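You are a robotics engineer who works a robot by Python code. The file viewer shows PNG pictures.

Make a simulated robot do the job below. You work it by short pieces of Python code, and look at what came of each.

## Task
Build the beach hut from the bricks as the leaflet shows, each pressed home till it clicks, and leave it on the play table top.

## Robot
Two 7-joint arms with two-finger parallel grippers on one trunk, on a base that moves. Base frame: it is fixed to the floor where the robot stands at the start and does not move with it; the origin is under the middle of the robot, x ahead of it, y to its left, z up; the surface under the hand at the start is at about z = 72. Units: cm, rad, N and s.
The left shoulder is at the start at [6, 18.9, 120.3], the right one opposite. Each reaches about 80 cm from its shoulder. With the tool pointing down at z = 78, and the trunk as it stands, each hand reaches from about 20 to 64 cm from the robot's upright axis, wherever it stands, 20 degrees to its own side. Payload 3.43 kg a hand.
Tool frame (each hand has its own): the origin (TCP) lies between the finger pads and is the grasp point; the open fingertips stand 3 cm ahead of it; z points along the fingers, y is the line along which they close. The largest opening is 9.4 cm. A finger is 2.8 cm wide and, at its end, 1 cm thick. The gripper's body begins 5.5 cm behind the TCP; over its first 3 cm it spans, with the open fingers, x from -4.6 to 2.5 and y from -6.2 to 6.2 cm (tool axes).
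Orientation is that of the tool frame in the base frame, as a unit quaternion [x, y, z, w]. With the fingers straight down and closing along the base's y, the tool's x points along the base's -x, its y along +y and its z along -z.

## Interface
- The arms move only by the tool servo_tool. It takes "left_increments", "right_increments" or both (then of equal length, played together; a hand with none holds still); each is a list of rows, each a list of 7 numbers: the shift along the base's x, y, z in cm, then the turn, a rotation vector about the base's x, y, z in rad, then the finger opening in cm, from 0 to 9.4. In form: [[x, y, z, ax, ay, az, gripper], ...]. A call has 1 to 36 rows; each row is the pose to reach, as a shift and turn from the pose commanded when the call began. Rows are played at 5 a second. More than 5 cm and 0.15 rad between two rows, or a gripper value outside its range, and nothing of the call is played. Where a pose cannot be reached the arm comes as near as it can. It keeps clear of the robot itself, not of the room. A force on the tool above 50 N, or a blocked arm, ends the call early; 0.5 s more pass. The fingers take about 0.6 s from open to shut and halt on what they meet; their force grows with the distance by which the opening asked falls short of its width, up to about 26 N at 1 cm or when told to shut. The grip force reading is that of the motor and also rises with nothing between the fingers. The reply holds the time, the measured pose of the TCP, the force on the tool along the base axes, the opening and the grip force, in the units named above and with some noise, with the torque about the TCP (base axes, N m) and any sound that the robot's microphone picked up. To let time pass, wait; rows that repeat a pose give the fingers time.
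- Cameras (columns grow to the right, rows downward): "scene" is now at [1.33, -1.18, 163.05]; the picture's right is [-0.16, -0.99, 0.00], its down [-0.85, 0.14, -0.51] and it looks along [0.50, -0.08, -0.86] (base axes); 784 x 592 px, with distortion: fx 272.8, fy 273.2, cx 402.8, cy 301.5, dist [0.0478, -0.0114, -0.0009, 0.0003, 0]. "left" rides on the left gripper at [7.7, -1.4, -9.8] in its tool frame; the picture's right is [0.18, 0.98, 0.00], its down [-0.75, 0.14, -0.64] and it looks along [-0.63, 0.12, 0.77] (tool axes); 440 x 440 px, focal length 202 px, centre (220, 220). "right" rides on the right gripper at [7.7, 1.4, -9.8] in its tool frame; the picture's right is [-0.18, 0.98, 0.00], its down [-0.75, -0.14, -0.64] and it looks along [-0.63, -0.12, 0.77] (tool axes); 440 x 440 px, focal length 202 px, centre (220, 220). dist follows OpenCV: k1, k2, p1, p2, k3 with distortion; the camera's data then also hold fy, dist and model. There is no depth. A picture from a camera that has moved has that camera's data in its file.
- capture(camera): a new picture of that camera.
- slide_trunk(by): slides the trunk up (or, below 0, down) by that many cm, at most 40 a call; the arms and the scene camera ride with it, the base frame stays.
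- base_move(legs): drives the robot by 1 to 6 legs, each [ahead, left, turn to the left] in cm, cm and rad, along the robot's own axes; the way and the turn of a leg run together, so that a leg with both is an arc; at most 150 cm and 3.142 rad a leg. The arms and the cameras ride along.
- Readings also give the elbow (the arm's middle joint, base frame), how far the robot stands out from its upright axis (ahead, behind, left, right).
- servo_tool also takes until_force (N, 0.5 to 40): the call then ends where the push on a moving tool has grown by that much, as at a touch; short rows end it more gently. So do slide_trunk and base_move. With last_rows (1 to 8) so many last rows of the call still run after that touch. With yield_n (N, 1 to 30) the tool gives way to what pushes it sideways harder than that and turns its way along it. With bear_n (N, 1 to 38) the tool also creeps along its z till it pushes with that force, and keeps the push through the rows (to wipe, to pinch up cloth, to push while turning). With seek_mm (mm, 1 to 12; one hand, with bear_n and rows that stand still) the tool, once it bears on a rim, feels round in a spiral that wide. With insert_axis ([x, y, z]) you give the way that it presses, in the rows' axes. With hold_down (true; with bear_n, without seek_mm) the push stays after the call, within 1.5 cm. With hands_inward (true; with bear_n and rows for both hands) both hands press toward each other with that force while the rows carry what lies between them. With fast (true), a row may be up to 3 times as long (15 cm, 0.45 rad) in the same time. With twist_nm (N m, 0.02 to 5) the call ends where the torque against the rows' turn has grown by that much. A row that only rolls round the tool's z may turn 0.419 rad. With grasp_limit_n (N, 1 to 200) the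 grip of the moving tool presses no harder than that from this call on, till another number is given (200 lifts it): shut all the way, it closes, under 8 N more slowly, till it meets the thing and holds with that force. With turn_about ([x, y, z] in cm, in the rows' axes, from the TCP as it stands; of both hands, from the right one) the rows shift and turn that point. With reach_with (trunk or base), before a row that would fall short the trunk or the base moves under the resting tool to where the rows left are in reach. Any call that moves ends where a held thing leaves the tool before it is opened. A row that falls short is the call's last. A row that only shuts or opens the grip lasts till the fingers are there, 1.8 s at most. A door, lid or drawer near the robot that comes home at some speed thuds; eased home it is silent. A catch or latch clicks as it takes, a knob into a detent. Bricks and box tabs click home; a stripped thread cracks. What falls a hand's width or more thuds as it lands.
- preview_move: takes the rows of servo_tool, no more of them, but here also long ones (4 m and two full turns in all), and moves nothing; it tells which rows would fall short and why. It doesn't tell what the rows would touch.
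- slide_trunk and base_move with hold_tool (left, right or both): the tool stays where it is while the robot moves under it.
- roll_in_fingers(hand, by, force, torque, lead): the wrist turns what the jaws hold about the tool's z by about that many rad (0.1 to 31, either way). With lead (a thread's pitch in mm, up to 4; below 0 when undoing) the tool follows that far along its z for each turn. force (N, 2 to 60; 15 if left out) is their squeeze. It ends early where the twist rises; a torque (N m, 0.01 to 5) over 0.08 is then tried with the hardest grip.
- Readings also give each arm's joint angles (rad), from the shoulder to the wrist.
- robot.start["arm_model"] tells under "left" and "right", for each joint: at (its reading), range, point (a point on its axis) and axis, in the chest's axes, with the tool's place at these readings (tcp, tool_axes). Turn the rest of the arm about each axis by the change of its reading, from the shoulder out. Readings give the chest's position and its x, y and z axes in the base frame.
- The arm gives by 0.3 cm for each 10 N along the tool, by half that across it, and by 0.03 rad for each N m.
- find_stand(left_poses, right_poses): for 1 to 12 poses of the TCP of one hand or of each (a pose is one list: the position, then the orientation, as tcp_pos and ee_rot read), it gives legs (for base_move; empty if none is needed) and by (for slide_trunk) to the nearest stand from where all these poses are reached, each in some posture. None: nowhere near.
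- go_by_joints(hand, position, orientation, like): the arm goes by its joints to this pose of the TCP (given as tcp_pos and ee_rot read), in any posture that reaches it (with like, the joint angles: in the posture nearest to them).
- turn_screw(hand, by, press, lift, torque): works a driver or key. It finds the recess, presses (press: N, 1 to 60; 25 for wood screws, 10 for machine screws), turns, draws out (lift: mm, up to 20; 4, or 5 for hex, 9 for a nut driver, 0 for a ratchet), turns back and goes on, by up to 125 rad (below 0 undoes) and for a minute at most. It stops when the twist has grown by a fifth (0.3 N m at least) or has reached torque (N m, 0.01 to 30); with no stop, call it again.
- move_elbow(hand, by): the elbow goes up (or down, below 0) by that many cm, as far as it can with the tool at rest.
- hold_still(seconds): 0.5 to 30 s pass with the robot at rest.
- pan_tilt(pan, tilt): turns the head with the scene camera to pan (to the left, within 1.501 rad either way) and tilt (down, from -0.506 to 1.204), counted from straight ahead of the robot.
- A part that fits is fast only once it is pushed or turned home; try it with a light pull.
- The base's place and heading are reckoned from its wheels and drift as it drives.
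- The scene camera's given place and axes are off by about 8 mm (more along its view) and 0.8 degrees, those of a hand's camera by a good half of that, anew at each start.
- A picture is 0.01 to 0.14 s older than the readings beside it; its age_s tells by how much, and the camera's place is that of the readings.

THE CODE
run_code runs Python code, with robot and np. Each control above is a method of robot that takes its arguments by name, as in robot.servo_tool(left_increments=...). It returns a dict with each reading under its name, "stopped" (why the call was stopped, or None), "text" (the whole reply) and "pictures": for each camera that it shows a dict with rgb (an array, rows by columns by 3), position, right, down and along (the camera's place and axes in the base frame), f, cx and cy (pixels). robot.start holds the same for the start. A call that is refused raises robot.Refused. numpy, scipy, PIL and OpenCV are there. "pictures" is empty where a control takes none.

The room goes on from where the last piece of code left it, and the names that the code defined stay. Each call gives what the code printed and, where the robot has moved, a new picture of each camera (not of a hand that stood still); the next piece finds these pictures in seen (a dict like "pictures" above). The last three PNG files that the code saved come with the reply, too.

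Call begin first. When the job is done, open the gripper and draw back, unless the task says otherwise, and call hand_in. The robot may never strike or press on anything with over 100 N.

Request:
begin()

```text
The code runs in /workdir/runs/start0.
time_s: 0.0
left_tcp_pos: [40.7, 27.68, 97.97]
left_ee_rot: [-0.001, 1.0, 0.0, -0.001]
left_ft_force: [0.5, 0.3, 0.0]
left_torque: [-0.04, -0.01, 0.03]
left_gripper_width: 9.39
left_grip_force: 0.0
left_joint angles: [0.25, 0.44, 0.461, 1.813, 0.0, 0.428, -0.25]
left_elbow: [26.42, 24.13, 142.05]
right_tcp_pos: [26.33, -31.89, 103.28]
right_ee_rot: [-0.001, 1.0, 0.0, -0.001]
right_ft_force: [0.5, -1.2, -0.9]
right_torque: [0.0, 0.06, -0.02]
right_gripper_width: 9.41
right_grip_force: 0.0
right_joint angles: [0.572, 0.003, 0.543, 2.236, 0.0, 0.358, -0.572]
right_elbow: [15.74, -24.92, 147.6]
trunk travel left (down, up): [-77.5, 21.5]
robot x, y, heading: [-0.15, -0.12, 0.0]
stands out: [45.7, 23.0, 33.9, 38.1]
chest position: [0.17, -0.03, 120.18]
chest axes: [[1.0, 0.0, -0.0011], [0.0, 1.0, 0.0001], [0.0011, -0.0001, 1.0]]
head pan, tilt: [-0.162, 1.04]
at 0 s; pictures: scene, right, left
```

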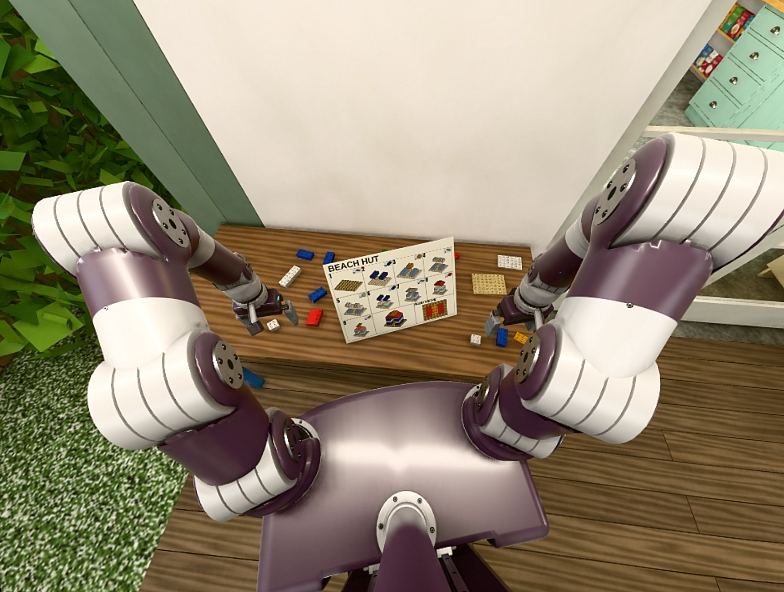

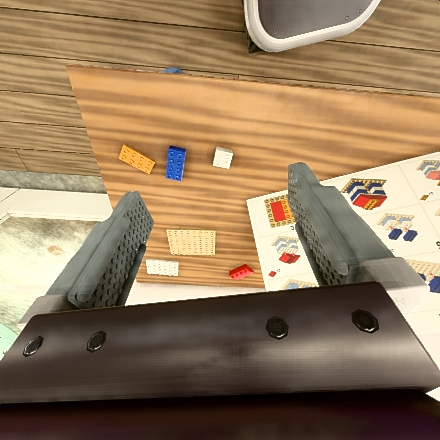

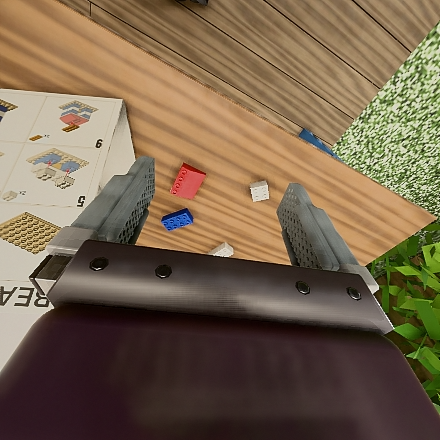

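```python
import numpy as np, cv2
from PIL import Image
s=robot.start
print(s.keys())
for k,v in s['pictures'].items():
    print(k,{a:(b if a!='rgb' else b.shape) for a,b in v.items()})
print(s['arm_model'])
im=Image.fromarray(s['pictures']['scene']['rgb'])
im.crop((220,210,560,380)).resize((1700,850),Image.LANCZOS).save('a.png')
```

```text
dict_keys(['stopped', 'text', 'time_s', 'left_tcp_pos', 'left_ee_rot', 'left_ft_force', 'left_torque', 'left_gripper_width', 'left_grip_force', 'left_joint angles', 'left_elbow', 'right_tcp_pos', 'right_ee_rot', 'right_ft_force', 'right_torque', 'right_gripper_width', 'right_grip_force', 'right_joint angles', 'right_elbow', 'trunk travel left (down, up)', 'robot x, y, heading', 'stands out', 'chest position', 'chest axes', 'head pan, tilt', 'pictures', 'arm_model'])
scene {'position': array([  1.33,  -1.18, 163.05]), 'right': array([-1.619e-01, -9.868e-01,  1.000e-04]), 'down': array([-0.8517,  0.1396, -0.5052]), 'along': array([ 0.4985, -0.0819, -0.863 ]), 'f': 272.8, 'cx': 402.8, 'cy': 301.5, 'fy': 273.2, 'dist': array([ 0.0478, -0.0114, -0.0009,  0.0003,  0.    ]), 'model': 'radial', 'age_s': 0.026, 'rgb': (592, 784, 3)}
right {'position': array([ 18.56, -30.48, 112.9 ]), 'right': array([ 1.849e-01,  9.827e-01, -5.000e-04]), 'down': array([ 0.7538, -0.1414,  0.6416]), 'along': array([ 0.6305, -0.1191, -0.767 ]), 'f': 202.0, 'cx': 220.0, 'cy': 220.0, 'age_s': 0.029, 'rgb': (440, 440, 3)}
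left {'position': array([ 33.09,  26.2 , 107.81]), 'right': array([-0.1849,  0.9827, -0.    ]), 'down': array([0.7535, 0.1418, 0.6419]), 'along': array([ 0.6309,  0.1187, -0.7668]), 'f': 202.0, 'cx': 220.0, 'cy': 220.0, 'age_s': 0.019, 'rgb': (440, 440, 3)}
{'left': {'at': [0.24993, 0.44035, 0.46077, 1.8134, 0.0, 0.42743, -0.25011], 'range': [[-2.25147, 2.25147], [-0.31416, 2.70526], [-0.45379, 1.65806], [0.03491, 2.56563], [-2.86234, 2.86234], [-2.00713, 0.95993], [-3.00197, 3.00197]], 'point': [[5.87, 18.89, -9.95], [5.86, 18.89, 0.05], [12.4, 20.57, 14.41], [26.54, 24.18, 21.57], [33.08, 25.85, 15.13], [40.48, 27.73, -1.6], [40.49, 27.73, -8.6]], 'axis': [[-0.0011, 0.0001, 1.0], [-0.2474, 0.9689, -0.0004], [-0.2474, 0.9689, -0.0004], [-0.2474, 0.9689, -0.0004], [-0.4025, -0.1024, 0.9097], [-0.2474, 0.9689, -0.0003], [-0.001, 0.0001, 1.0]], 'slides': [False, False, False, False, False, False, False], 'tcp': [40.5, 27.73, -22.1], 'tool_axes': [[-1.0, 0.0001, -0.001], [0.0001, 1.0, -0.0001], [0.001, -0.0001, -1.0]]}, 'right': {'at': [0.57282, 0.00419, 0.54315, 2.23646, 0.00017, 0.35779, -0.57317], 'range': [[-2.25147, 2.25147], [-0.31416, 2.70526], [-0.45379, 1.65806], [0.03491, 2.56563], [-2.86234, 2.86234], [-2.00713, 0.95993], [-3.00197, 3.00197]], 'point': [[5.87, -18.87, -9.95], [5.86, -18.87, 0.05], [5.9, -18.91, 15.92], [15.32, -24.99, 27.69], [20.6, -28.4, 20.8], [26.04, -31.89, 3.58], [26.04, -31.89, -3.42]], 'axis': [[0.0011, -0.0001, -1.0], [0.5421, 0.8403, 0.0006], [0.5421, 0.8403, 0.0006], [0.5421, 0.8403, 0.0006], [0.2953, -0.1899, -0.9364], [0.5423, 0.8402, 0.0006], [0.0011, 0.0, -1.0]], 'slides': [False, False, False, False, False, False, False], 'tcp': [26.06, -31.89, -16.92], 'tool_axes': [[-1.0, -0.0001, -0.0011], [-0.0001, 1.0, 0.0], [0.0011, 0.0, -1.0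]]}}
at 0 s; pictures: a.png
```

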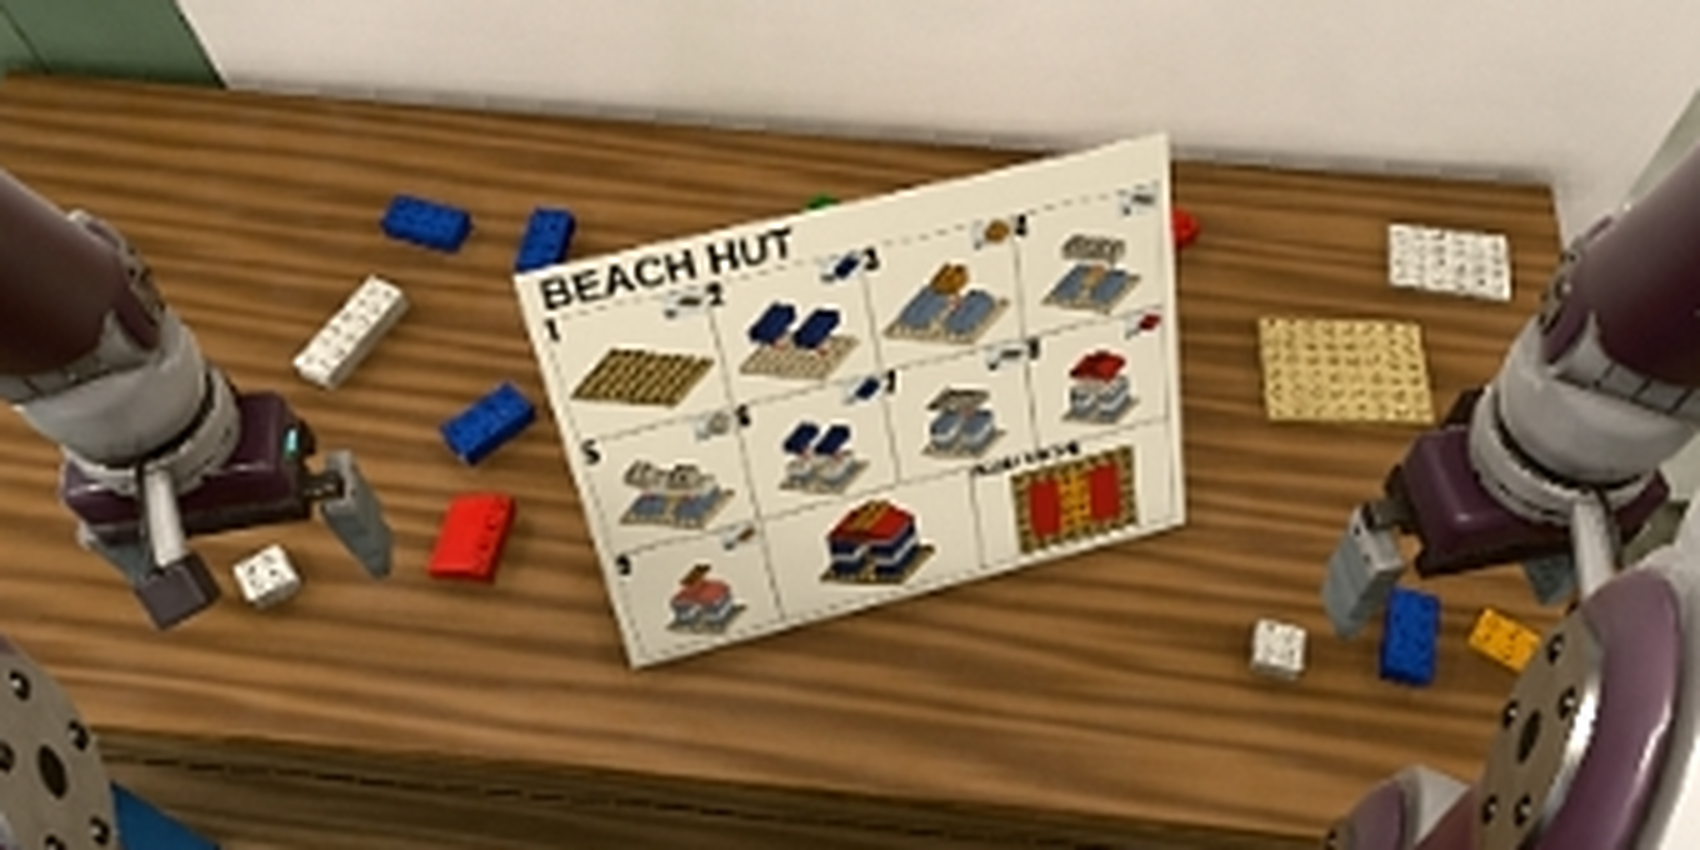

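```python
from scipy.spatial.transform import Rotation as Rot
import time
np.set_printoptions(precision=3,suppress=True,linewidth=150)
def ray(p,u,v):
    if 'dist' in p:
        K=np.array([[p['f'],0,p['cx']],[0,p.get('fy',p['f']),p['cy']],[0,0,1.]])
        x,y=cv2.undistortPoints(np.array([[[u,v]]],float),K,np.array(p['dist'],float))[0,0]
    else:
        x,y=(u-p['cx'])/p['f'],(v-p['cy'])/p['f']
    d=np.array(p['right'])*x+np.array(p['down'])*y+np.array(p['along'])
    return np.array(p['position']),d/np.linalg.norm(d)
def onz(p,u,v,z=72):
    o,d=ray(p,u,v); return o+d*(z-o[2])/d[2]
def proj(p,X):
    X=np.atleast_2d(X).astype(float)-p['position']
    c=np.stack([X@p['right'],X@p['down'],X@p['along']],1)
    if 'dist' in p:
        K=np.array([[p['f'],0,p['cx']],[0,p.get('fy',p['f']),p['cy']],[0,0,1.]])
        return cv2.projectPoints(c,np.zeros(3),np.zeros(3),K,np.array(p['dist'],float))[0][:,0]
    return np.stack([p['cx']+p['f']*c[:,0]/c[:,2],p['cy']+p['f']*c[:,1]/c[:,2]],1)
def tri(rays):
    A=np.zeros((3,3));b=np.zeros(3)
    for o,d in rays:
        M=np.eye(3)-np.outer(d,d);A+=M;b+=M@o
    X=np.linalg.solve(A,b)
    return X,[np.linalg.norm(np.cross(X-o,d)) for o,d in rays]
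P0=s['pictures']
sc=P0['scene']
def c2s(x,y): return 220+x/5-0.4,210+y/5-0.4
for n,(x,y) in dict(blueA=(427,222),blueB=(545,240),white26=(350,330),blueC=(487,422),redA=(472,537),white22A=(266,575),white22B=(1278,648),blueD=(1410,637),orange=(1505,638),base=(1345,370),wplate=(1448,262),redB=(1180,228),green=(822,205),lBL=(632,668),lBR=(1185,523),tFL=(0,75),tFR=(1552,185),tN1=(100,735),tN2=(1300,815)).items():
    print(n,onz(sc,*c2s(x,y),72.5))
print('TL',tri([ray(sc,*c2s(1167,133)),]*1+[ray(P0['right'],247,199)]))
print('BR',tri([ray(sc,*c2s(1185,523)),ray(P0['right'],247,199)]))
print('BL',tri([ray(sc,*c2s(632,668)),ray(P0['left'],123,99)]))
print('w22B',tri([ray(sc,*c2s(1278,648)),ray(P0['right'],223,157)]))
print('w22A',tri([ray(sc,*c2s(266,575)),ray(P0['left'],260,190)]))
for u,v in [(66,66),(440,97),(168,229),(216,230),(215,255),(170,254)]: print(onz(P0['right'],u,v,72.3))
```

```text
blueA [83.374 27.445 72.5  ]
blueB [79.864 17.682 72.5  ]
white26 [72.951 33.374 72.5  ]
blueC [62.36  22.629 72.5  ]
redA [52.391 23.776 72.5  ]
white22A [51.675 38.373 72.5  ]
white22B [ 34.21  -32.596  72.5  ]
blueD [ 33.543 -42.036  72.5  ]
orange [ 32.42  -48.578  72.5  ]
base [ 56.231 -44.788  72.5  ]
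wplate [ 65.226 -56.564  72.5  ]
redB [ 72.479 -35.618  72.5  ]
green [79.97  -5.887 72.5  ]
lBL [40.097 12.719 72.5  ]
lBR [ 44.957 -28.723  72.5  ]
tFL [106.288  64.927  72.5  ]
tFR [ 71.711 -68.161  72.5  ]
tN1 [41.223 48.346 72.5  ]
tN2 [ 22.55  -30.503  72.5  ]
TL (array([ 36.586, -25.46 , 107.032]), [np.float64(12.379281897891143), np.float64(12.379281897891168)])
BR (array([ 45.241, -28.899,  73.28 ]), [np.float64(0.676250483629644), np.float64(0.6762504836296311)])
BL (array([40.992, 12.697, 71.695]), [np.float64(0.534946432791042), np.float64(0.53494643279103)])
w22B (array([ 34.947, -32.958,  71.855]), [np.float64(0.4784003882799373), np.float64(0.4784003882799298)])
w22A (array([49.812, 36.58 , 76.89 ]), [np.float64(0.5049941869378807), np.float64(0.5049941869378879)])
[ 15.807 -55.067  72.3  ]
[31.631  5.88  72.3  ]
[ 52.462 -51.288  72.3  ]
[ 55.235 -38.518  72.3  ]
[ 65.395 -40.876  72.3  ]
[ 62.409 -54.274  72.3  ]
at 0 s; pictures: none, as the robot has not moved
```

```python
from scipy.optimize import least_squares
def leaf_pts(q):
    x,y,yaw,tilt,w,h=q
    ex=np.array([np.sin(yaw),-np.cos(yaw),0]); n=np.array([np.cos(yaw),np.sin(yaw),0])
    ey=n*np.cos(tilt)+np.array([0,0,1])*np.sin(tilt)
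    o=np.array([x,y,72.3])
    return np.array([o,o+w*ex,o+w*ex+h*ey,o+h*ey])
obs=np.array([c2s(632,668),c2s(1185,523),c2s(1167,133),c2s(515,273)])
r=least_squares(lambda q:(proj(sc,leaf_pts(q))-obs).ravel(),[41,12,0.1,0.5,42,30])
print(r.x,r.fun); LP=leaf_pts(r.x); print(LP)

ST={'r':s}
def upd(r): ST['r']=r; return r
def pose(h,r=None):
    r=r or ST['r']; return np.array(r[h+'_tcp_pos'],float),Rot.from_quat(r[h+'_ee_rot'])
GR={'left':9.4,'right':9.4}
DOWN=Rot.from_quat([0,1,0,0])
def Rz(a): return Rot.from_rotvec([0,0,a])
def rows_to(dp,dr,g,step=4.0,rstep=0.12,hold=0):
    n=int(max(1,np.ceil(np.linalg.norm(dp)/step),np.ceil(np.linalg.norm(dr)/rstep)))
    rows=[list(map(float,list(dp*(i+1)/n)+list(dr*(i+1)/n)+[g])) for i in range(n)]
    return rows+[rows[-1]]*hold
def brief(r,h):
    p,R=pose(h,r)
    print(h,'p',p,'rv',(R*DOWN.inv()).as_rotvec(),'F',r[h+'_ft_force'],'T',r[h+'_torque'],'w',r[h+'_gripper_width'],'gf',r[h+'_grip_force'],'stop',r['stopped'])
def goto(h,pos=None,R=None,g=None,step=4.0,rstep=0.12,hold=1,quiet=False,**kw):
    p0,R0=pose(h)
    if g is not None: GR[h]=g
    dp=np.zeros(3) if pos is None else np.array(pos,float)-p0
    dr=np.zeros(3) if R is None else (R*R0.inv()).as_rotvec()
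    rows=rows_to(dp,dr,GR[h],step,rstep,hold)
    r=upd(robot.servo_tool(**{h+'_increments':rows},**kw))
    if not quiet: brief(r,h)
    return r
def prev(h,pos,R):
    p0,R0=pose(h)
    rows=rows_to(np.array(pos,float)-p0,(R*R0.inv()).as_rotvec(),GR[h])
    return robot.preview_move(**{h+'_increments':rows})['text']
print(prev('left',[50,5,100],DOWN))
```

```text
[40.289 12.623  0.112  1.028 41.715 29.826] [ 0.357 -0.338  0.2    0.219 -0.12   0.015 -0.35   0.1  ]
[[ 40.289  12.623  72.3  ]
 [ 44.953 -28.831  72.3  ]
 [ 60.268 -27.108  97.836]
 [ 55.604  14.346  97.836]]
every row is in reach
at 0 s; pictures: scene
```

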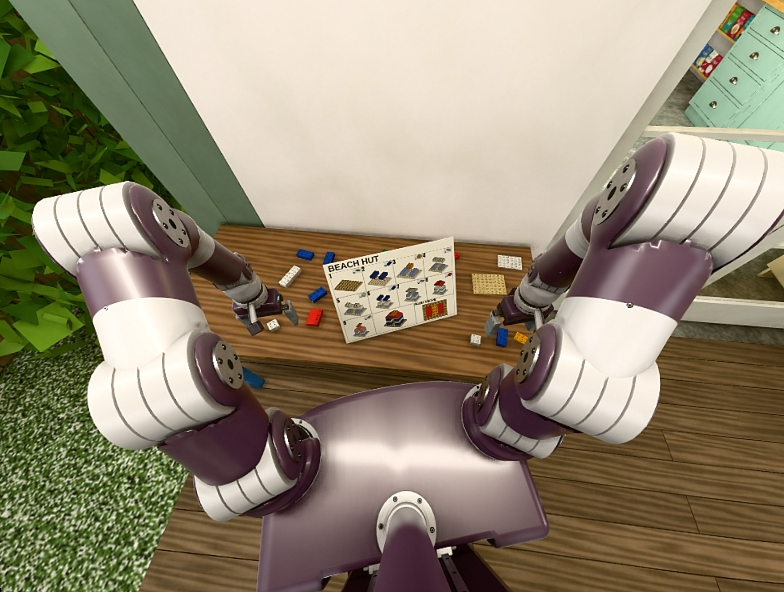

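```python
Lo=LP[0]; Lx=(LP[1]-LP[0])/np.linalg.norm(LP[1]-LP[0]); Ly=(LP[3]-LP[0])/np.linalg.norm(LP[3]-LP[0]); Ln=np.cross(Lx,Ly)
print(Lx,Ly,Ln)
def rectify(p,o,ex,ey,x0,x1,y0,y1,sc_=30,interp=cv2.INTER_CUBIC):
    xs=np.arange(x0,x1,1/sc_); ys=np.arange(y1,y0,-1/sc_)
    X,Y=np.meshgrid(xs,ys)
    W=o+X[...,None]*ex+Y[...,None]*ey
    uv=proj(p,W.reshape(-1,3)).reshape(X.shape+(2,)).astype(np.float32)
    return cv2.remap(p['rgb'],uv[...,0],uv[...,1],interp)
def save(a,n): Image.fromarray(a).save(n)
def leafpose(u,v,d,rel=0.3):
    R=Rz(0.112)*Rot.from_rotvec([0,-(1.028-rel),0])*DOWN
    return Lo+u*Lx+v*Ly+d*Ln,R
pp,RR=leafpose(12,24,10)
print(pp, prev('left',pp,RR))
goto('left',[38,20,102],RR)
r=goto('left',pp,RR)
p=r['pictures']['left']
save(rectify(p,Lo,Lx,Ly,-2,32,0,31),'a.png')
```

```text
[ 0.112 -0.994  0.   ] [0.513 0.058 0.856] [-0.851 -0.096  0.517]
[45.446  1.127 98.015] every row is in reach
left p [ 39.07  22.91 100.74] rv [ 0.024 -0.425  0.058] F [0.2, -0.3, 0.3] T [0.0, -0.01, -0.02] w 9.39 gf 0.1 stop None
left p [45.15  1.06 97.98] rv [ 0.039 -0.72   0.108] F [-0.8, -0.3, 0.4] T [-0.01, -0.01, 0.02] w 9.39 gf 0.2 stop None
Traceback (most recent call last):
  File "code4", line 18, in <module>
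    p=r['pictures']['left']
      ~~~~~~~~~~~~~^^^^^^^^
KeyError: 'left'
at 4 s; pictures: scene, left
```

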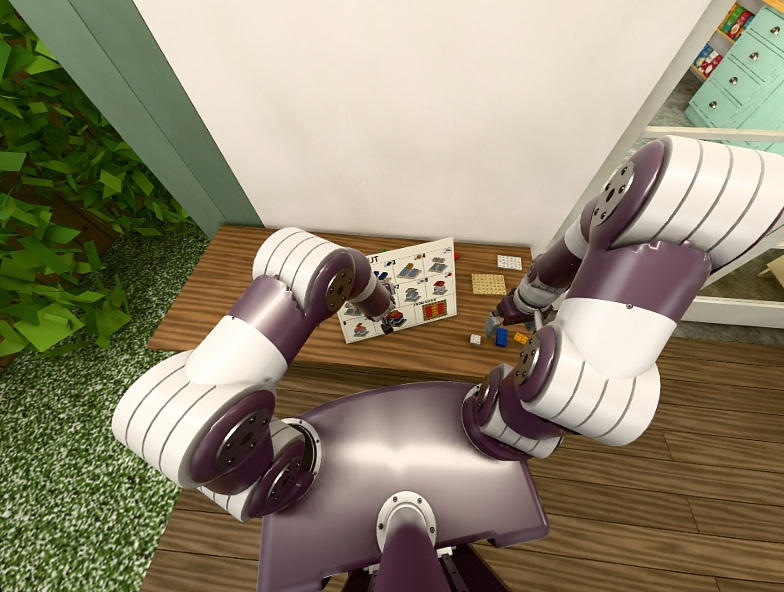

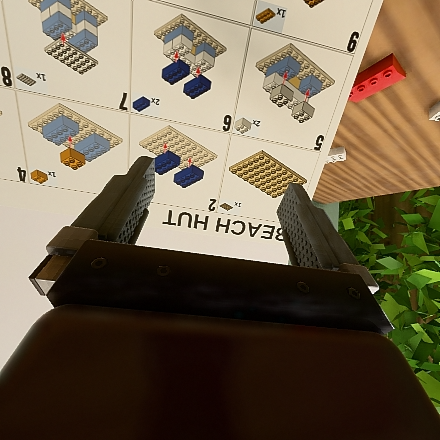

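```python
def cap(c,n=1):
    ps=[upd(robot.capture(camera=c))['pictures'][c] for i in range(n)]
    p=dict(ps[-1])
    if n>1:
        p['rgb']=np.clip(np.mean([q['rgb'].astype(float) for q in ps],0)+.5,0,255).astype(np.uint8)
        for k in ['position','right','down','along']: p[k]=np.mean([q[k] for q in ps],0)
    return p
r=robot.capture(camera='left'); print(r.keys()); print(r['text'])
p=r['pictures']['left']
save(rectify(p,Lo,Lx,Ly,-2,32,0,31),'a.png')
```

```text
dict_keys(['stopped', 'text', 'taken', 'pictures'])
taken
at 4 s; pictures: a.png
```

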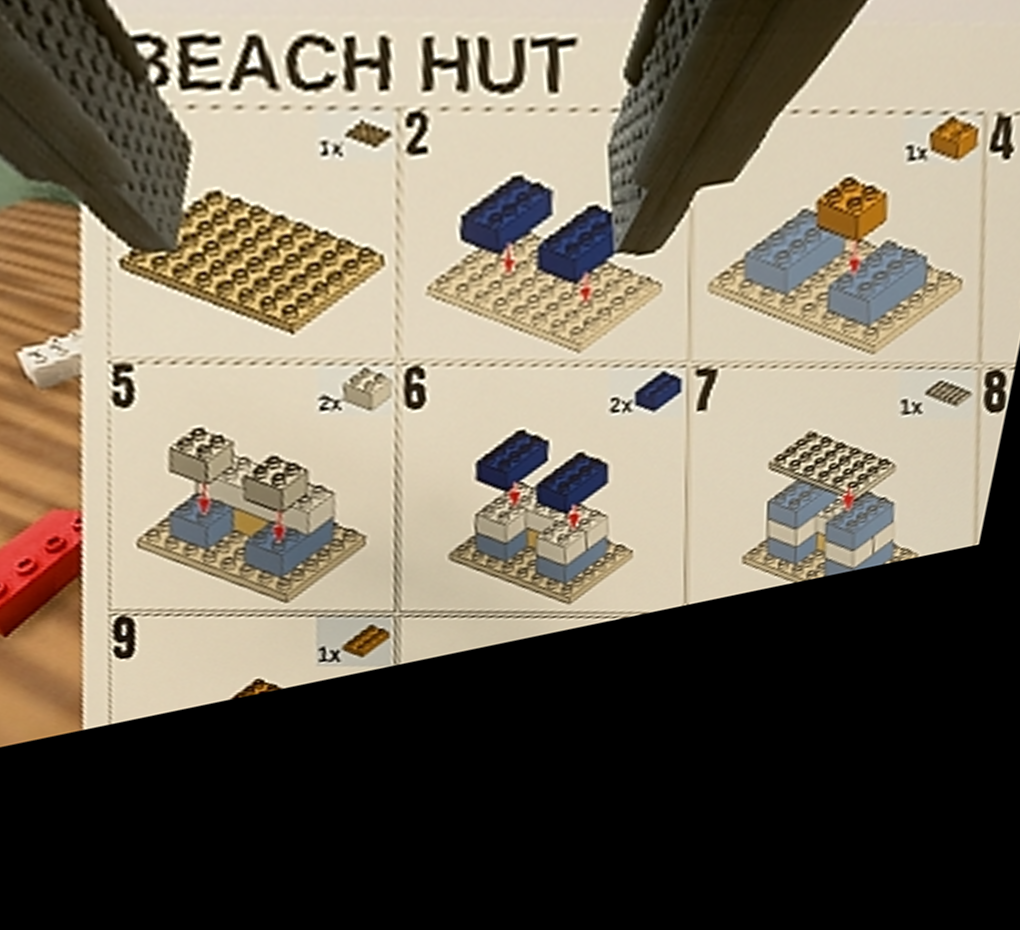

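```python
def cap(c,n=1):
    ps=[robot.capture(camera=c)['pictures'][c] for i in range(n)]
    p=dict(ps[-1])
    if n>1:
        p['rgb']=np.clip(np.mean([q['rgb'].astype(float) for q in ps],0)+.5,0,255).astype(np.uint8)
        for k in ['position','right','down','along']: p[k]=np.mean([q[k] for q in ps],0)
    return p
CU=[6.4,16.1,25.8,35.5]; CV=[23.1,14.7,6.3]
cells={}
def shoot(h,i,j,du=0):
    pp,RR=leafpose(CU[i]+du,CV[j]+5,6,0.15)
    t=prev(h,pp,RR)
    if 'every row' not in t: print(i,j,t); return
    r=goto(h,pp,RR,step=3,until_force=5)
    p=cap(h,3); cells[(i,j)]=p
def cellim(i,j,w=5.2,k=70): 
    return rectify(cells[(i,j)],Lo,Lx,Ly,CU[i]-w,CU[i]+w,CV[j]-4.6,CV[j]+4.6,k)
for ij in [(1,0),(2,0),(2,1),(1,1),(0,1)]:
    shoot('left',*ij)
save(np.hstack([cellim(1,0),cellim(2,0)]),'a.png')
save(np.hstack([cellim(0,1),cellim(1,1)]),'b.png')
save(np.hstack([cellim(2,1)]),'c.png')
```

```text
left p [51.5  -2.11 99.39] rv [ 0.056 -0.883  0.105] F [-0.1, 0.5, -0.3] T [0.02, -0.01, 0.0] w 9.39 gf 0.1 stop None
left p [ 52.51 -11.94  99.37] rv [ 0.048 -0.879  0.103] F [0.3, 0.7, -0.1] T [0.03, 0.0, -0.01] w 9.39 gf 0.1 stop None
left p [ 48.28 -12.26  92.42] rv [ 0.048 -0.882  0.103] F [-0.1, -0.2, 0.4] T [0.0, 0.03, 0.01] w 9.39 gf 0.1 stop None
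left p [46.99 -3.08 92.34] rv [ 0.052 -0.872  0.105] F [-1.0, -0.2, -0.4] T [-0.01, 0.02, -0.01] w 9.39 gf 0.1 stop None
left p [46.22  6.91 92.21] rv [ 0.052 -0.872  0.107] F [0.6, 0.6, -0.2] T [0.02, -0.02, 0.02] w 9.39 gf 0.1 stop None
at 25 s; pictures: scene, left, a.png, b.png, c.png
```

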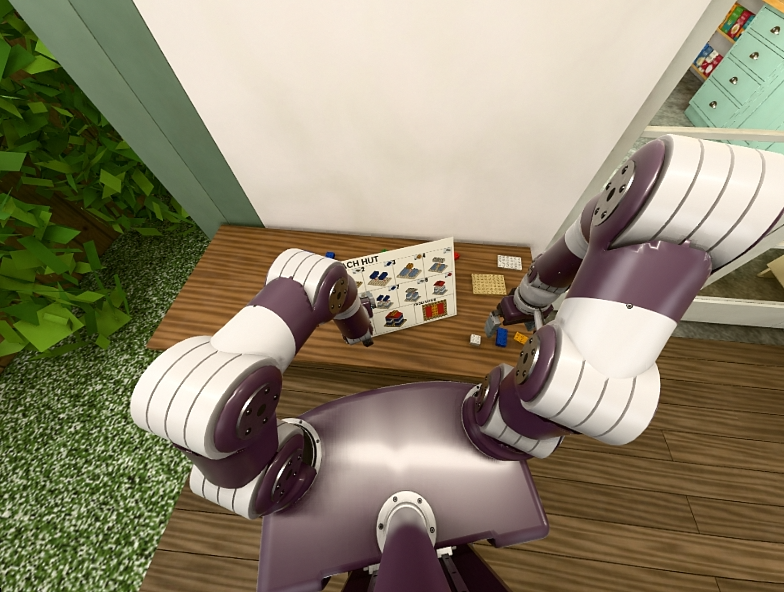

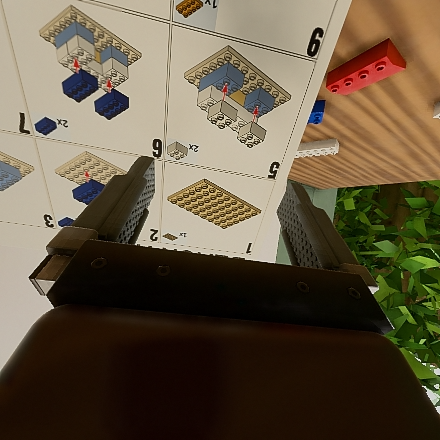

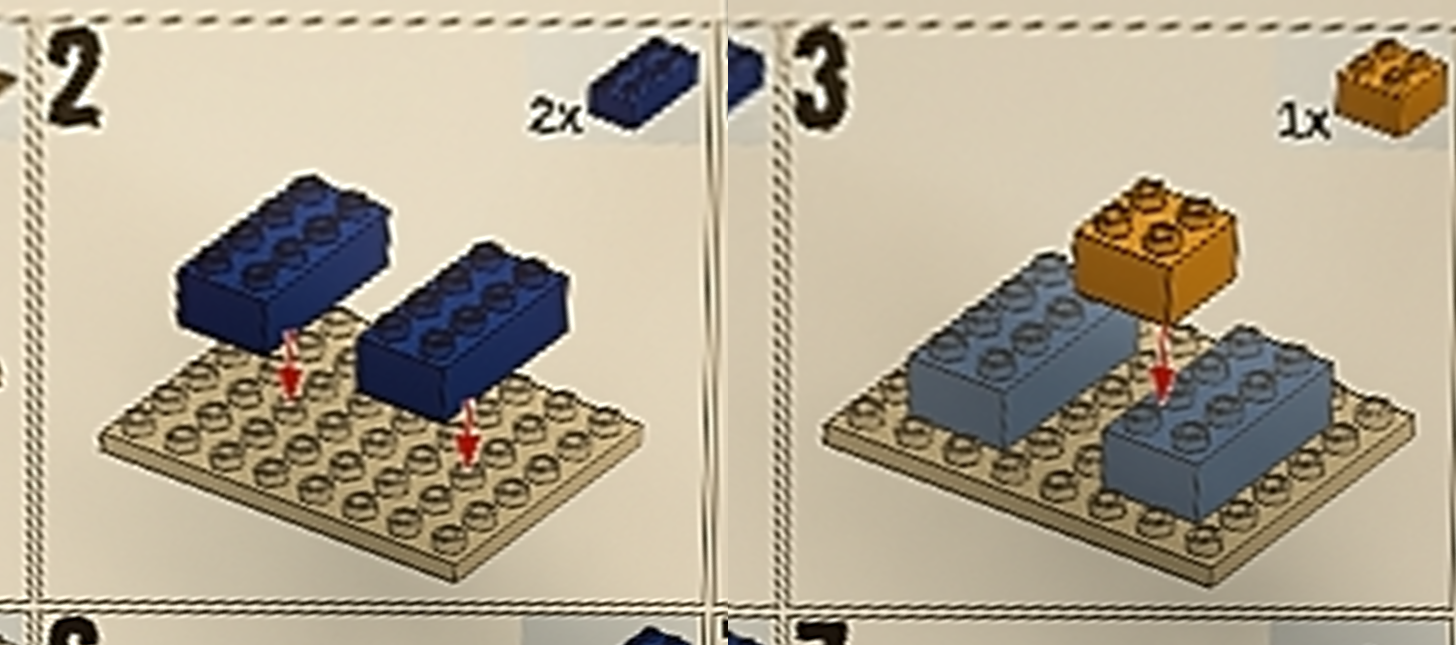

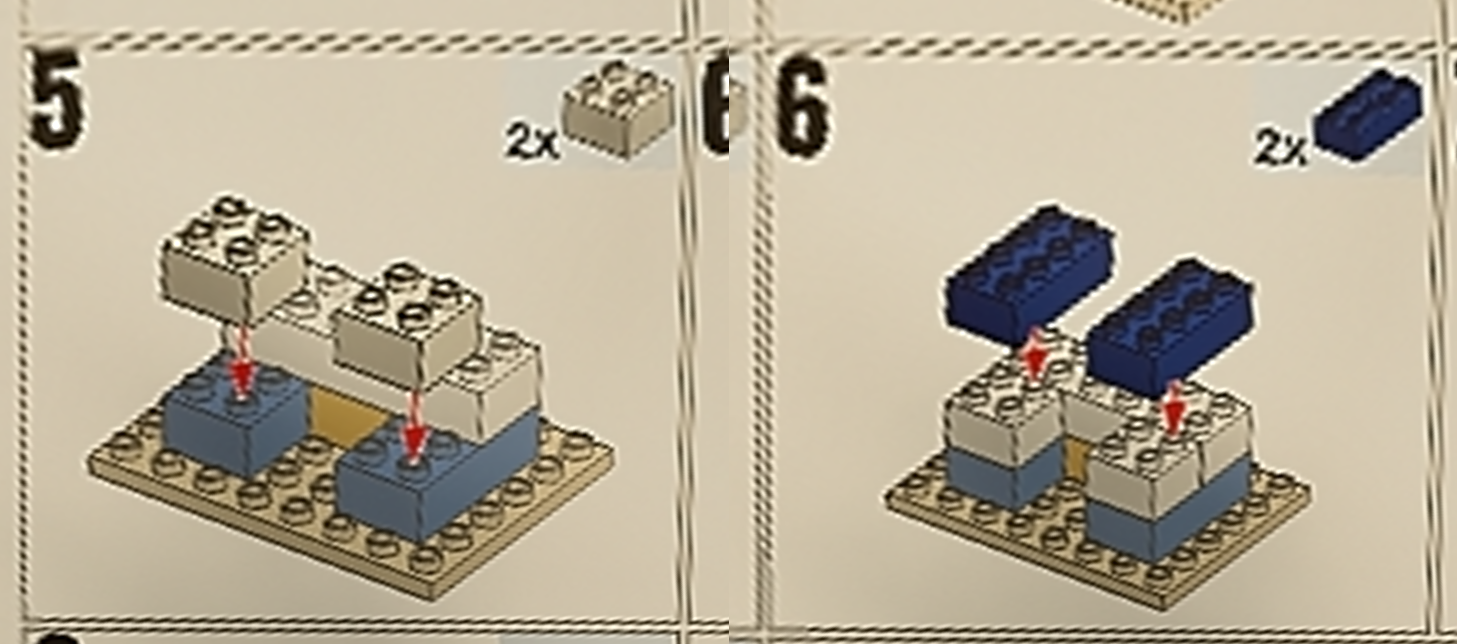

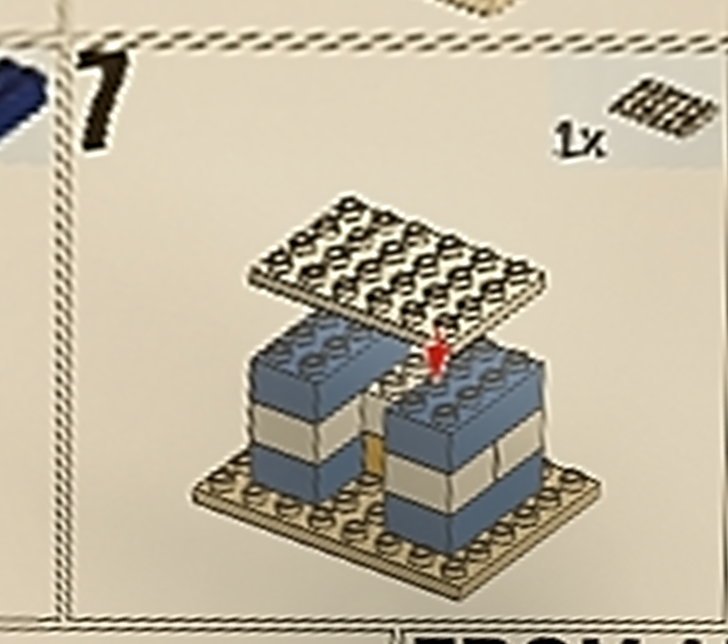

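```python
def shoot2(h,key,u,v,d=6,rel=0.15,slow=False):
    pp,RR=leafpose(u,v+5,d,rel)
    t=prev(h,pp,RR)
    if 'every row' not in t: print(key,t); return
    r=goto(h,pp,RR,step=2.5)
    cells[key]=cap(h,3)
shoot2('left',(0,2),CU[0],CV[2]+1,6.5)
shoot2('left','fin',18,CV[2]+1,6.5)
shoot2('left','top',31,CV[2]+1,6.5)
shoot2('left',(3,1),CU[3]-1,CV[1])
shoot2('left',(3,0),CU[3]-1,CV[0])
print(cells.keys())
ims=[cellim(*k) for k in [(3,0),(3,1)] if k in cells]
if ims: save(np.hstack(ims),'a.png')
ims=[]
if (0,2) in cells: ims.append(cellim(0,2))
if 'fin' in cells: ims.append(rectify(cells['fin'],Lo,Lx,Ly,11,26,CV[2]-4.6,CV[2]+4.6,70))
if ims: save(np.hstack(ims),'b.png')
if 'top' in cells: save(rectify(cells['top'],Lo,Lx,Ly,25,41,CV[2]-4.6,CV[2]+4.6,70),'c.png')
```

```text
left p [41.59  6.3  86.22] rv [ 0.048 -0.881  0.103] F [-0.4, -0.2, 0.1] T [-0.03, -0.02, -0.01] w 9.39 gf 0.1 stop None
left p [43.18 -5.   86.22] rv [ 0.041 -0.879  0.103] F [0.0, -0.3, -0.2] T [0.01, -0.01, 0.03] w 9.39 gf 0.0 stop None
left p [ 44.59 -17.97  86.14] rv [ 0.052 -0.881  0.107] F [0.6, 0.2, 0.2] T [0.0, 0.01, 0.02] w 9.39 gf 0.1 stop None
left p [ 49.17 -21.22  92.28] rv [ 0.05  -0.876  0.103] F [0.6, -0.3, -0.5] T [0.01, 0.03, 0.0] w 9.39 gf 0.0 stop None
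left p [ 53.3  -20.84  99.52] rv [ 0.048 -0.874  0.103] F [-0.3, 0.3, 0.5] T [0.0, 0.01, -0.03] w 9.39 gf 0.1 stop None
dict_keys([(1, 0), (2, 0), (2, 1), (1, 1), (0, 1), (0, 2), 'fin', 'top', (3, 1), (3, 0)])
Traceback (most recent call last):
  File "code7", line 15, in <module>
    if ims: save(np.hstack(ims),'a.png')
                 ~~~~~~~~~^^^^^
ValueError: all the input array dimensions except for the concatenation axis must match exactly, but along dimension 0, the array at index 0 has size 645 and the array at index 1 has size 644
at 32 s; pictures: scene, left
```

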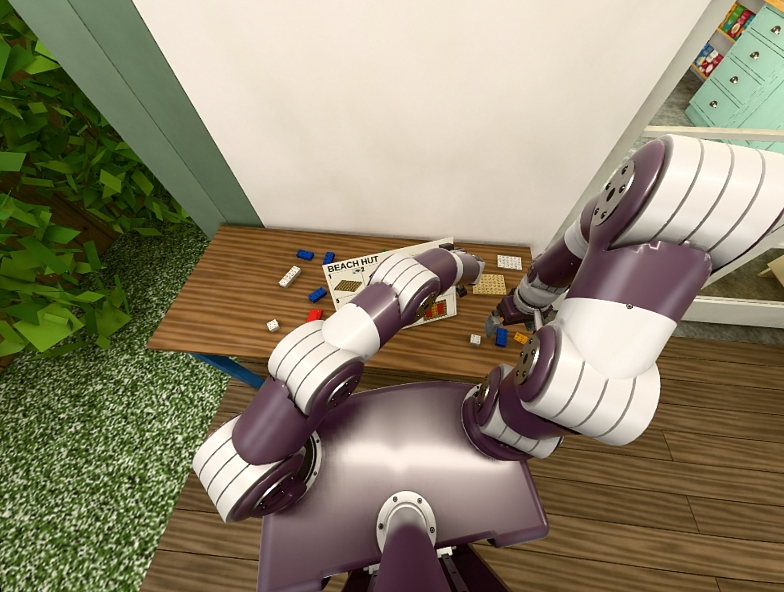

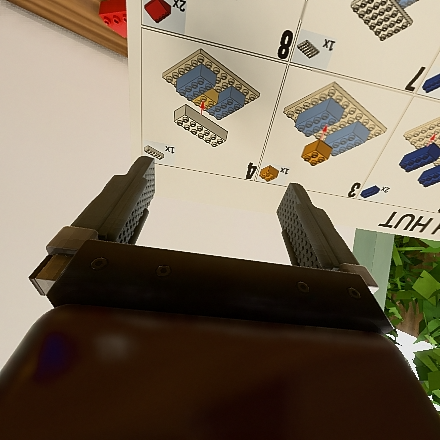

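```python
def hs(ims):
    h=min(i.shape[0] for i in ims); return np.hstack([i[:h] for i in ims])
save(hs([cellim(*k,w=5.6) for k in [(3,0),(3,1)]]),'a.png')
save(hs([cellim(0,2),rectify(cells['fin'],Lo,Lx,Ly,11,26,CV[2]-4.6,CV[2]+4.6,70)]),'b.png')
save(rectify(cells['top'],Lo,Lx,Ly,25,41,CV[2]-4.6,CV[2]+4.6,70),'c.png')
```

```text
at 32 s; pictures: a.png, b.png, c.png
```

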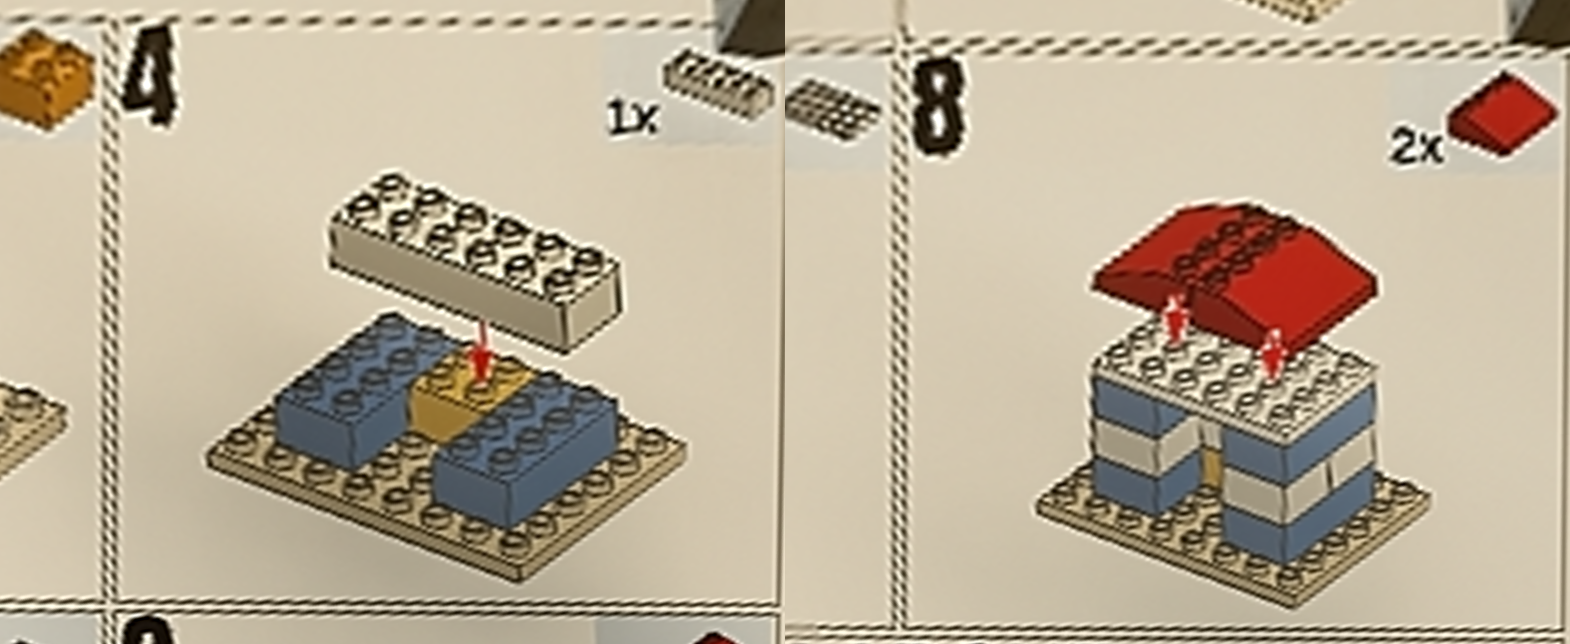

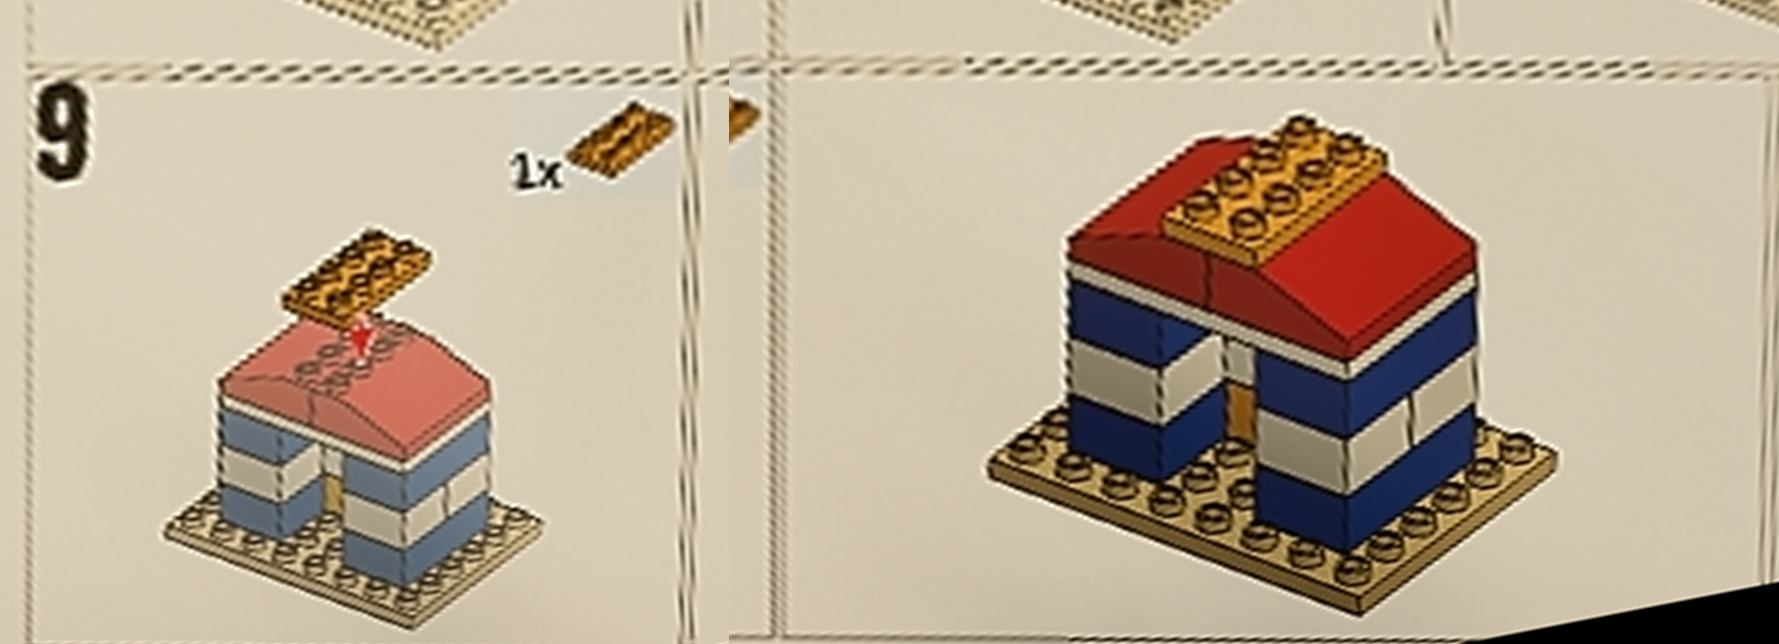

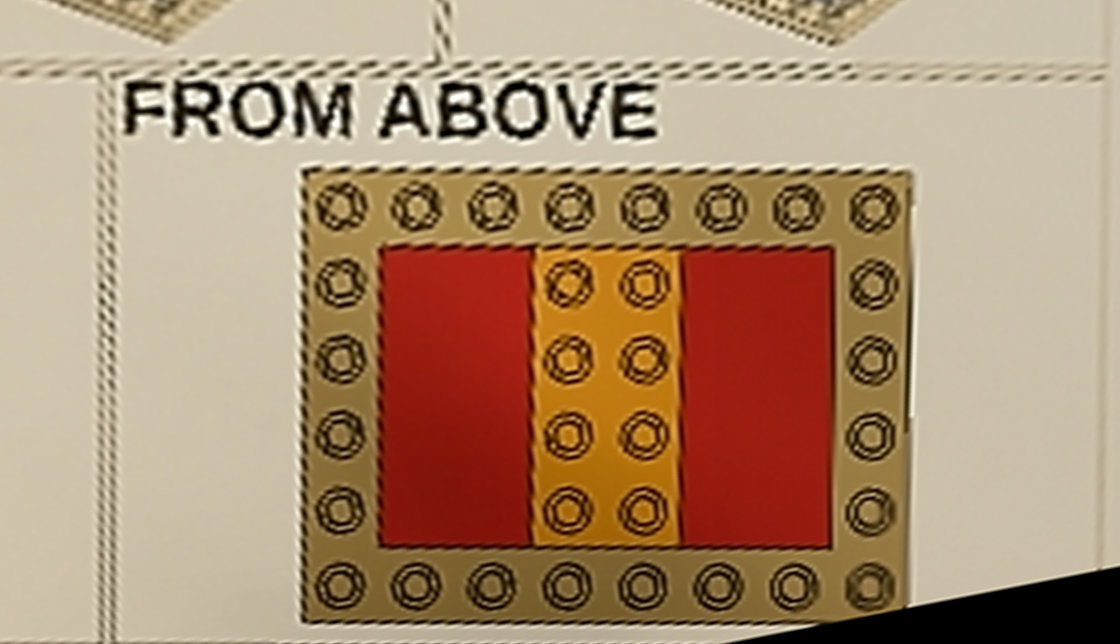

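```python
goto('left',[48,-15,108],None)
for pos,tilt in [([62,-5,112],0.0),([64,-5,112],0.3),([60,-5,115],0.2)]:
    print(pos,prev('left',pos,Rot.from_rotvec([0,tilt,0])*DOWN))
r=goto('left',[62,-2,113],Rot.from_rotvec([0,0.0,0])*DOWN)
print(r['text'])
```

```text
left p [ 48.08 -14.92 107.84] rv [ 0.05  -0.876  0.103] F [0.3, -0.7, 1.4] T [-0.03, 0.02, -0.03] w 9.39 gf 0.0 stop None
[62, -5, 112] left hand would fall short: row 6, 7, 8 (row 6: joint 3, 5 at its end (1 is at the shoulder); short by 2.3 cm and 0.122 rad; no clear posture reaches the last pose from here; it does with the base 10.0 cm ahead and 0.0 to the left and the trunk moved by 15.0; it does with the tool turned by [0.0, -0.524, 0.0] rad about the base axes; with reach_with the robot looks for a place from which the rows are in reach)
[64, -5, 112] left hand would fall short: row 5, 6, 7, 8, 9, 10 (row 5: joint 5 at its end (1 is at the shoulder); short by 0.8 cm and 0.052 rad; no clear posture reaches the last pose from here; it does with the base 30.0 cm ahead and 0.0 to the left and the trunk moved by 15.0; with reach_with the robot looks for a place from which the rows are in reach)
[60, -5, 115] left hand would fall short: row 6, 7, 8, 9, 10 (row 6: joint 5 at its end (1 is at the shoulder); short by 1.6 cm and 0.105 rad; no clear posture reaches the last pose from here; it does with the base 20.0 cm ahead and 0.0 to the left and the trunk moved by 15.0; it does with the tool turned by [-0.367, -0.367, 0.07] rad about the base axes; with reach_with the robot looks for a place from which the rows are in reach)
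left p [ 56.75  -6.71 110.9 ] rv [ 0.028 -0.344  0.044] F [0.0, -0.4, 1.2] T [0.02, -0.03, -0.02] w 9.39 gf 0.2 stop None
time_s: 35.3
left_tcp_pos: [56.75, -6.71, 110.9]
left_ee_rot: [-0.022, 0.985, 0.014, 0.171]
left_ft_force: [0.0, -0.4, 1.2]
left_torque: [0.02, -0.03, -0.02]
left_gripper_width: 9.39
left_grip_force: 0.2
left_joint angles: [-0.541, 0.782, 0.061, 1.206, 2.861, -0.834, -2.393]
left_elbow: [27.64, 5.91, 139.62]
left hand out of reach, approached as far as the arm can: row 6 (row 6: joint 3, 5 at its end (1 is at the shoulder); short by 2.6 cm and 0.122 rad)
right_tcp_pos: [26.22, -31.92, 103.25]
right_ee_rot: [-0.001, 1.0, 0.001, -0.001]
right_ft_force: [-0.2, 0.3, -0.2]
right_torque: [-0.01, -0.01, -0.01]
right_gripper_width: 9.41
right_grip_force: 0.0
right_joint angles: [0.572, -0.003, 0.557, 2.229, 0.0, 0.358, -0.572]
right_elbow: [15.65, -25.13, 148.06]
left joints allow a turn about the tool's z of: [0.524, -5.236]
trunk travel left (down, up): [-77.5, 21.5]
robot x, y, heading: [-0.15, -0.12, 0.0]
stands out: [59.3, 23.0, 27.8, 38.2]
chest position: [0.16, -0.18, 120.36]
chest axes: [[1.0, 0.0, -0.0013], [0.0, 1.0, 0.0011], [0.0013, -0.0011, 1.0]]
head pan, tilt: [-0.162, 1.04]
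at 35 s; pictures: scene, left
```

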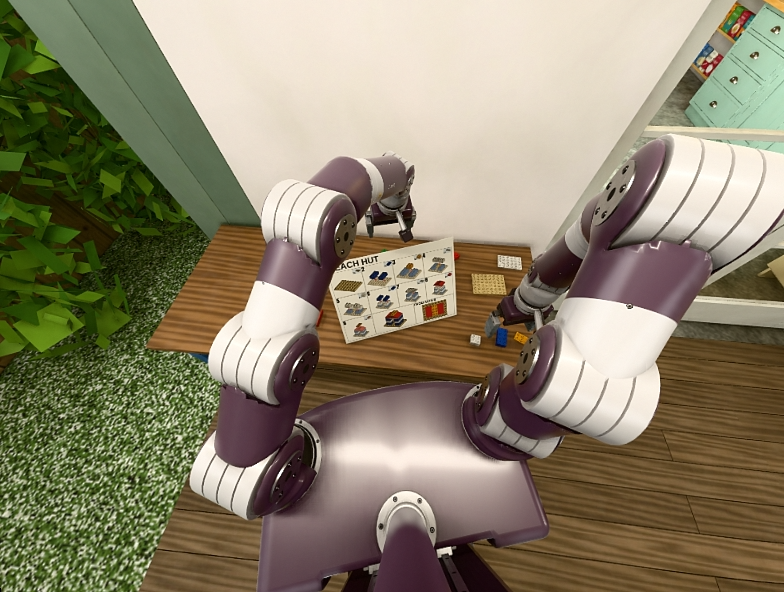

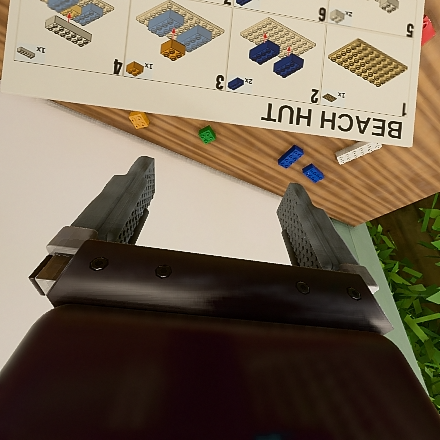

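```python
pl=seen['left']
for n,uv in dict(orange=(139,120),green=(208,134),blueB=(291,157),blueA=(313,173),w26=(358,151)).items(): print(n,onz(pl,*uv,73.5))
r=goto('left',[46,5,112],None)
r=upd(robot.go_by_joints(hand='left',position=[38,28,110],orientation=[0,1,0,0],like=[0.25,0.44,0.461,1.813,0,0.428,-0.25]))
print(r['text'])
```

```text
orange [ 79.508 -22.701  73.5  ]
green [79.184 -6.179 73.5  ]
blueB [80.648 17.283 73.5  ]
blueA [84.554 26.708 73.5  ]
w26 [74.415 33.    73.5  ]
left p [ 46.07   4.77 111.81] rv [ 0.028 -0.344  0.044] F [-0.9, 0.0, -0.2] T [0.0, 0.02, 0.0] w 9.39 gf 0.0 stop None
time_s: 40.1
left_tcp_pos: [38.01, 28.06, 110.21]
left_ee_rot: [0.0, 1.0, -0.001, 0.001]
left_ft_force: [-0.1, 0.2, 0.3]
left_torque: [0.0, 0.02, 0.0]
left_gripper_width: 9.39
left_grip_force: 0.0
left_joint angles: [0.284, 0.354, -0.058, 2.161, 0.002, 0.684, -0.286]
left_elbow: [19.15, 22.74, 149.39]
right_tcp_pos: [26.29, -31.97, 103.37]
right_ee_rot: [-0.001, 1.0, 0.0, -0.001]
right_ft_force: [0.8, -0.6, -0.5]
right_torque: [0.04, 0.01, 0.0]
right_gripper_width: 9.41
right_grip_force: 0.1
right_joint angles: [0.572, 0.0, 0.552, 2.229, -0.002, 0.361, -0.571]
right_elbow: [15.62, -24.93, 148.17]
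trunk travel left (down, up): [-77.6, 21.4]
robot x, y, heading: [-0.15, -0.12, 0.0]
stands out: [43.1, 23.0, 34.4, 38.1]
chest position: [0.03, -0.02, 120.3]
chest axes: [[1.0, 0.0, -0.0008], [0.0, 1.0, 0.0001], [0.0008, -0.0001, 1.0]]
head pan, tilt: [-0.162, 1.04]
at 40 s; pictures: scene, left
```

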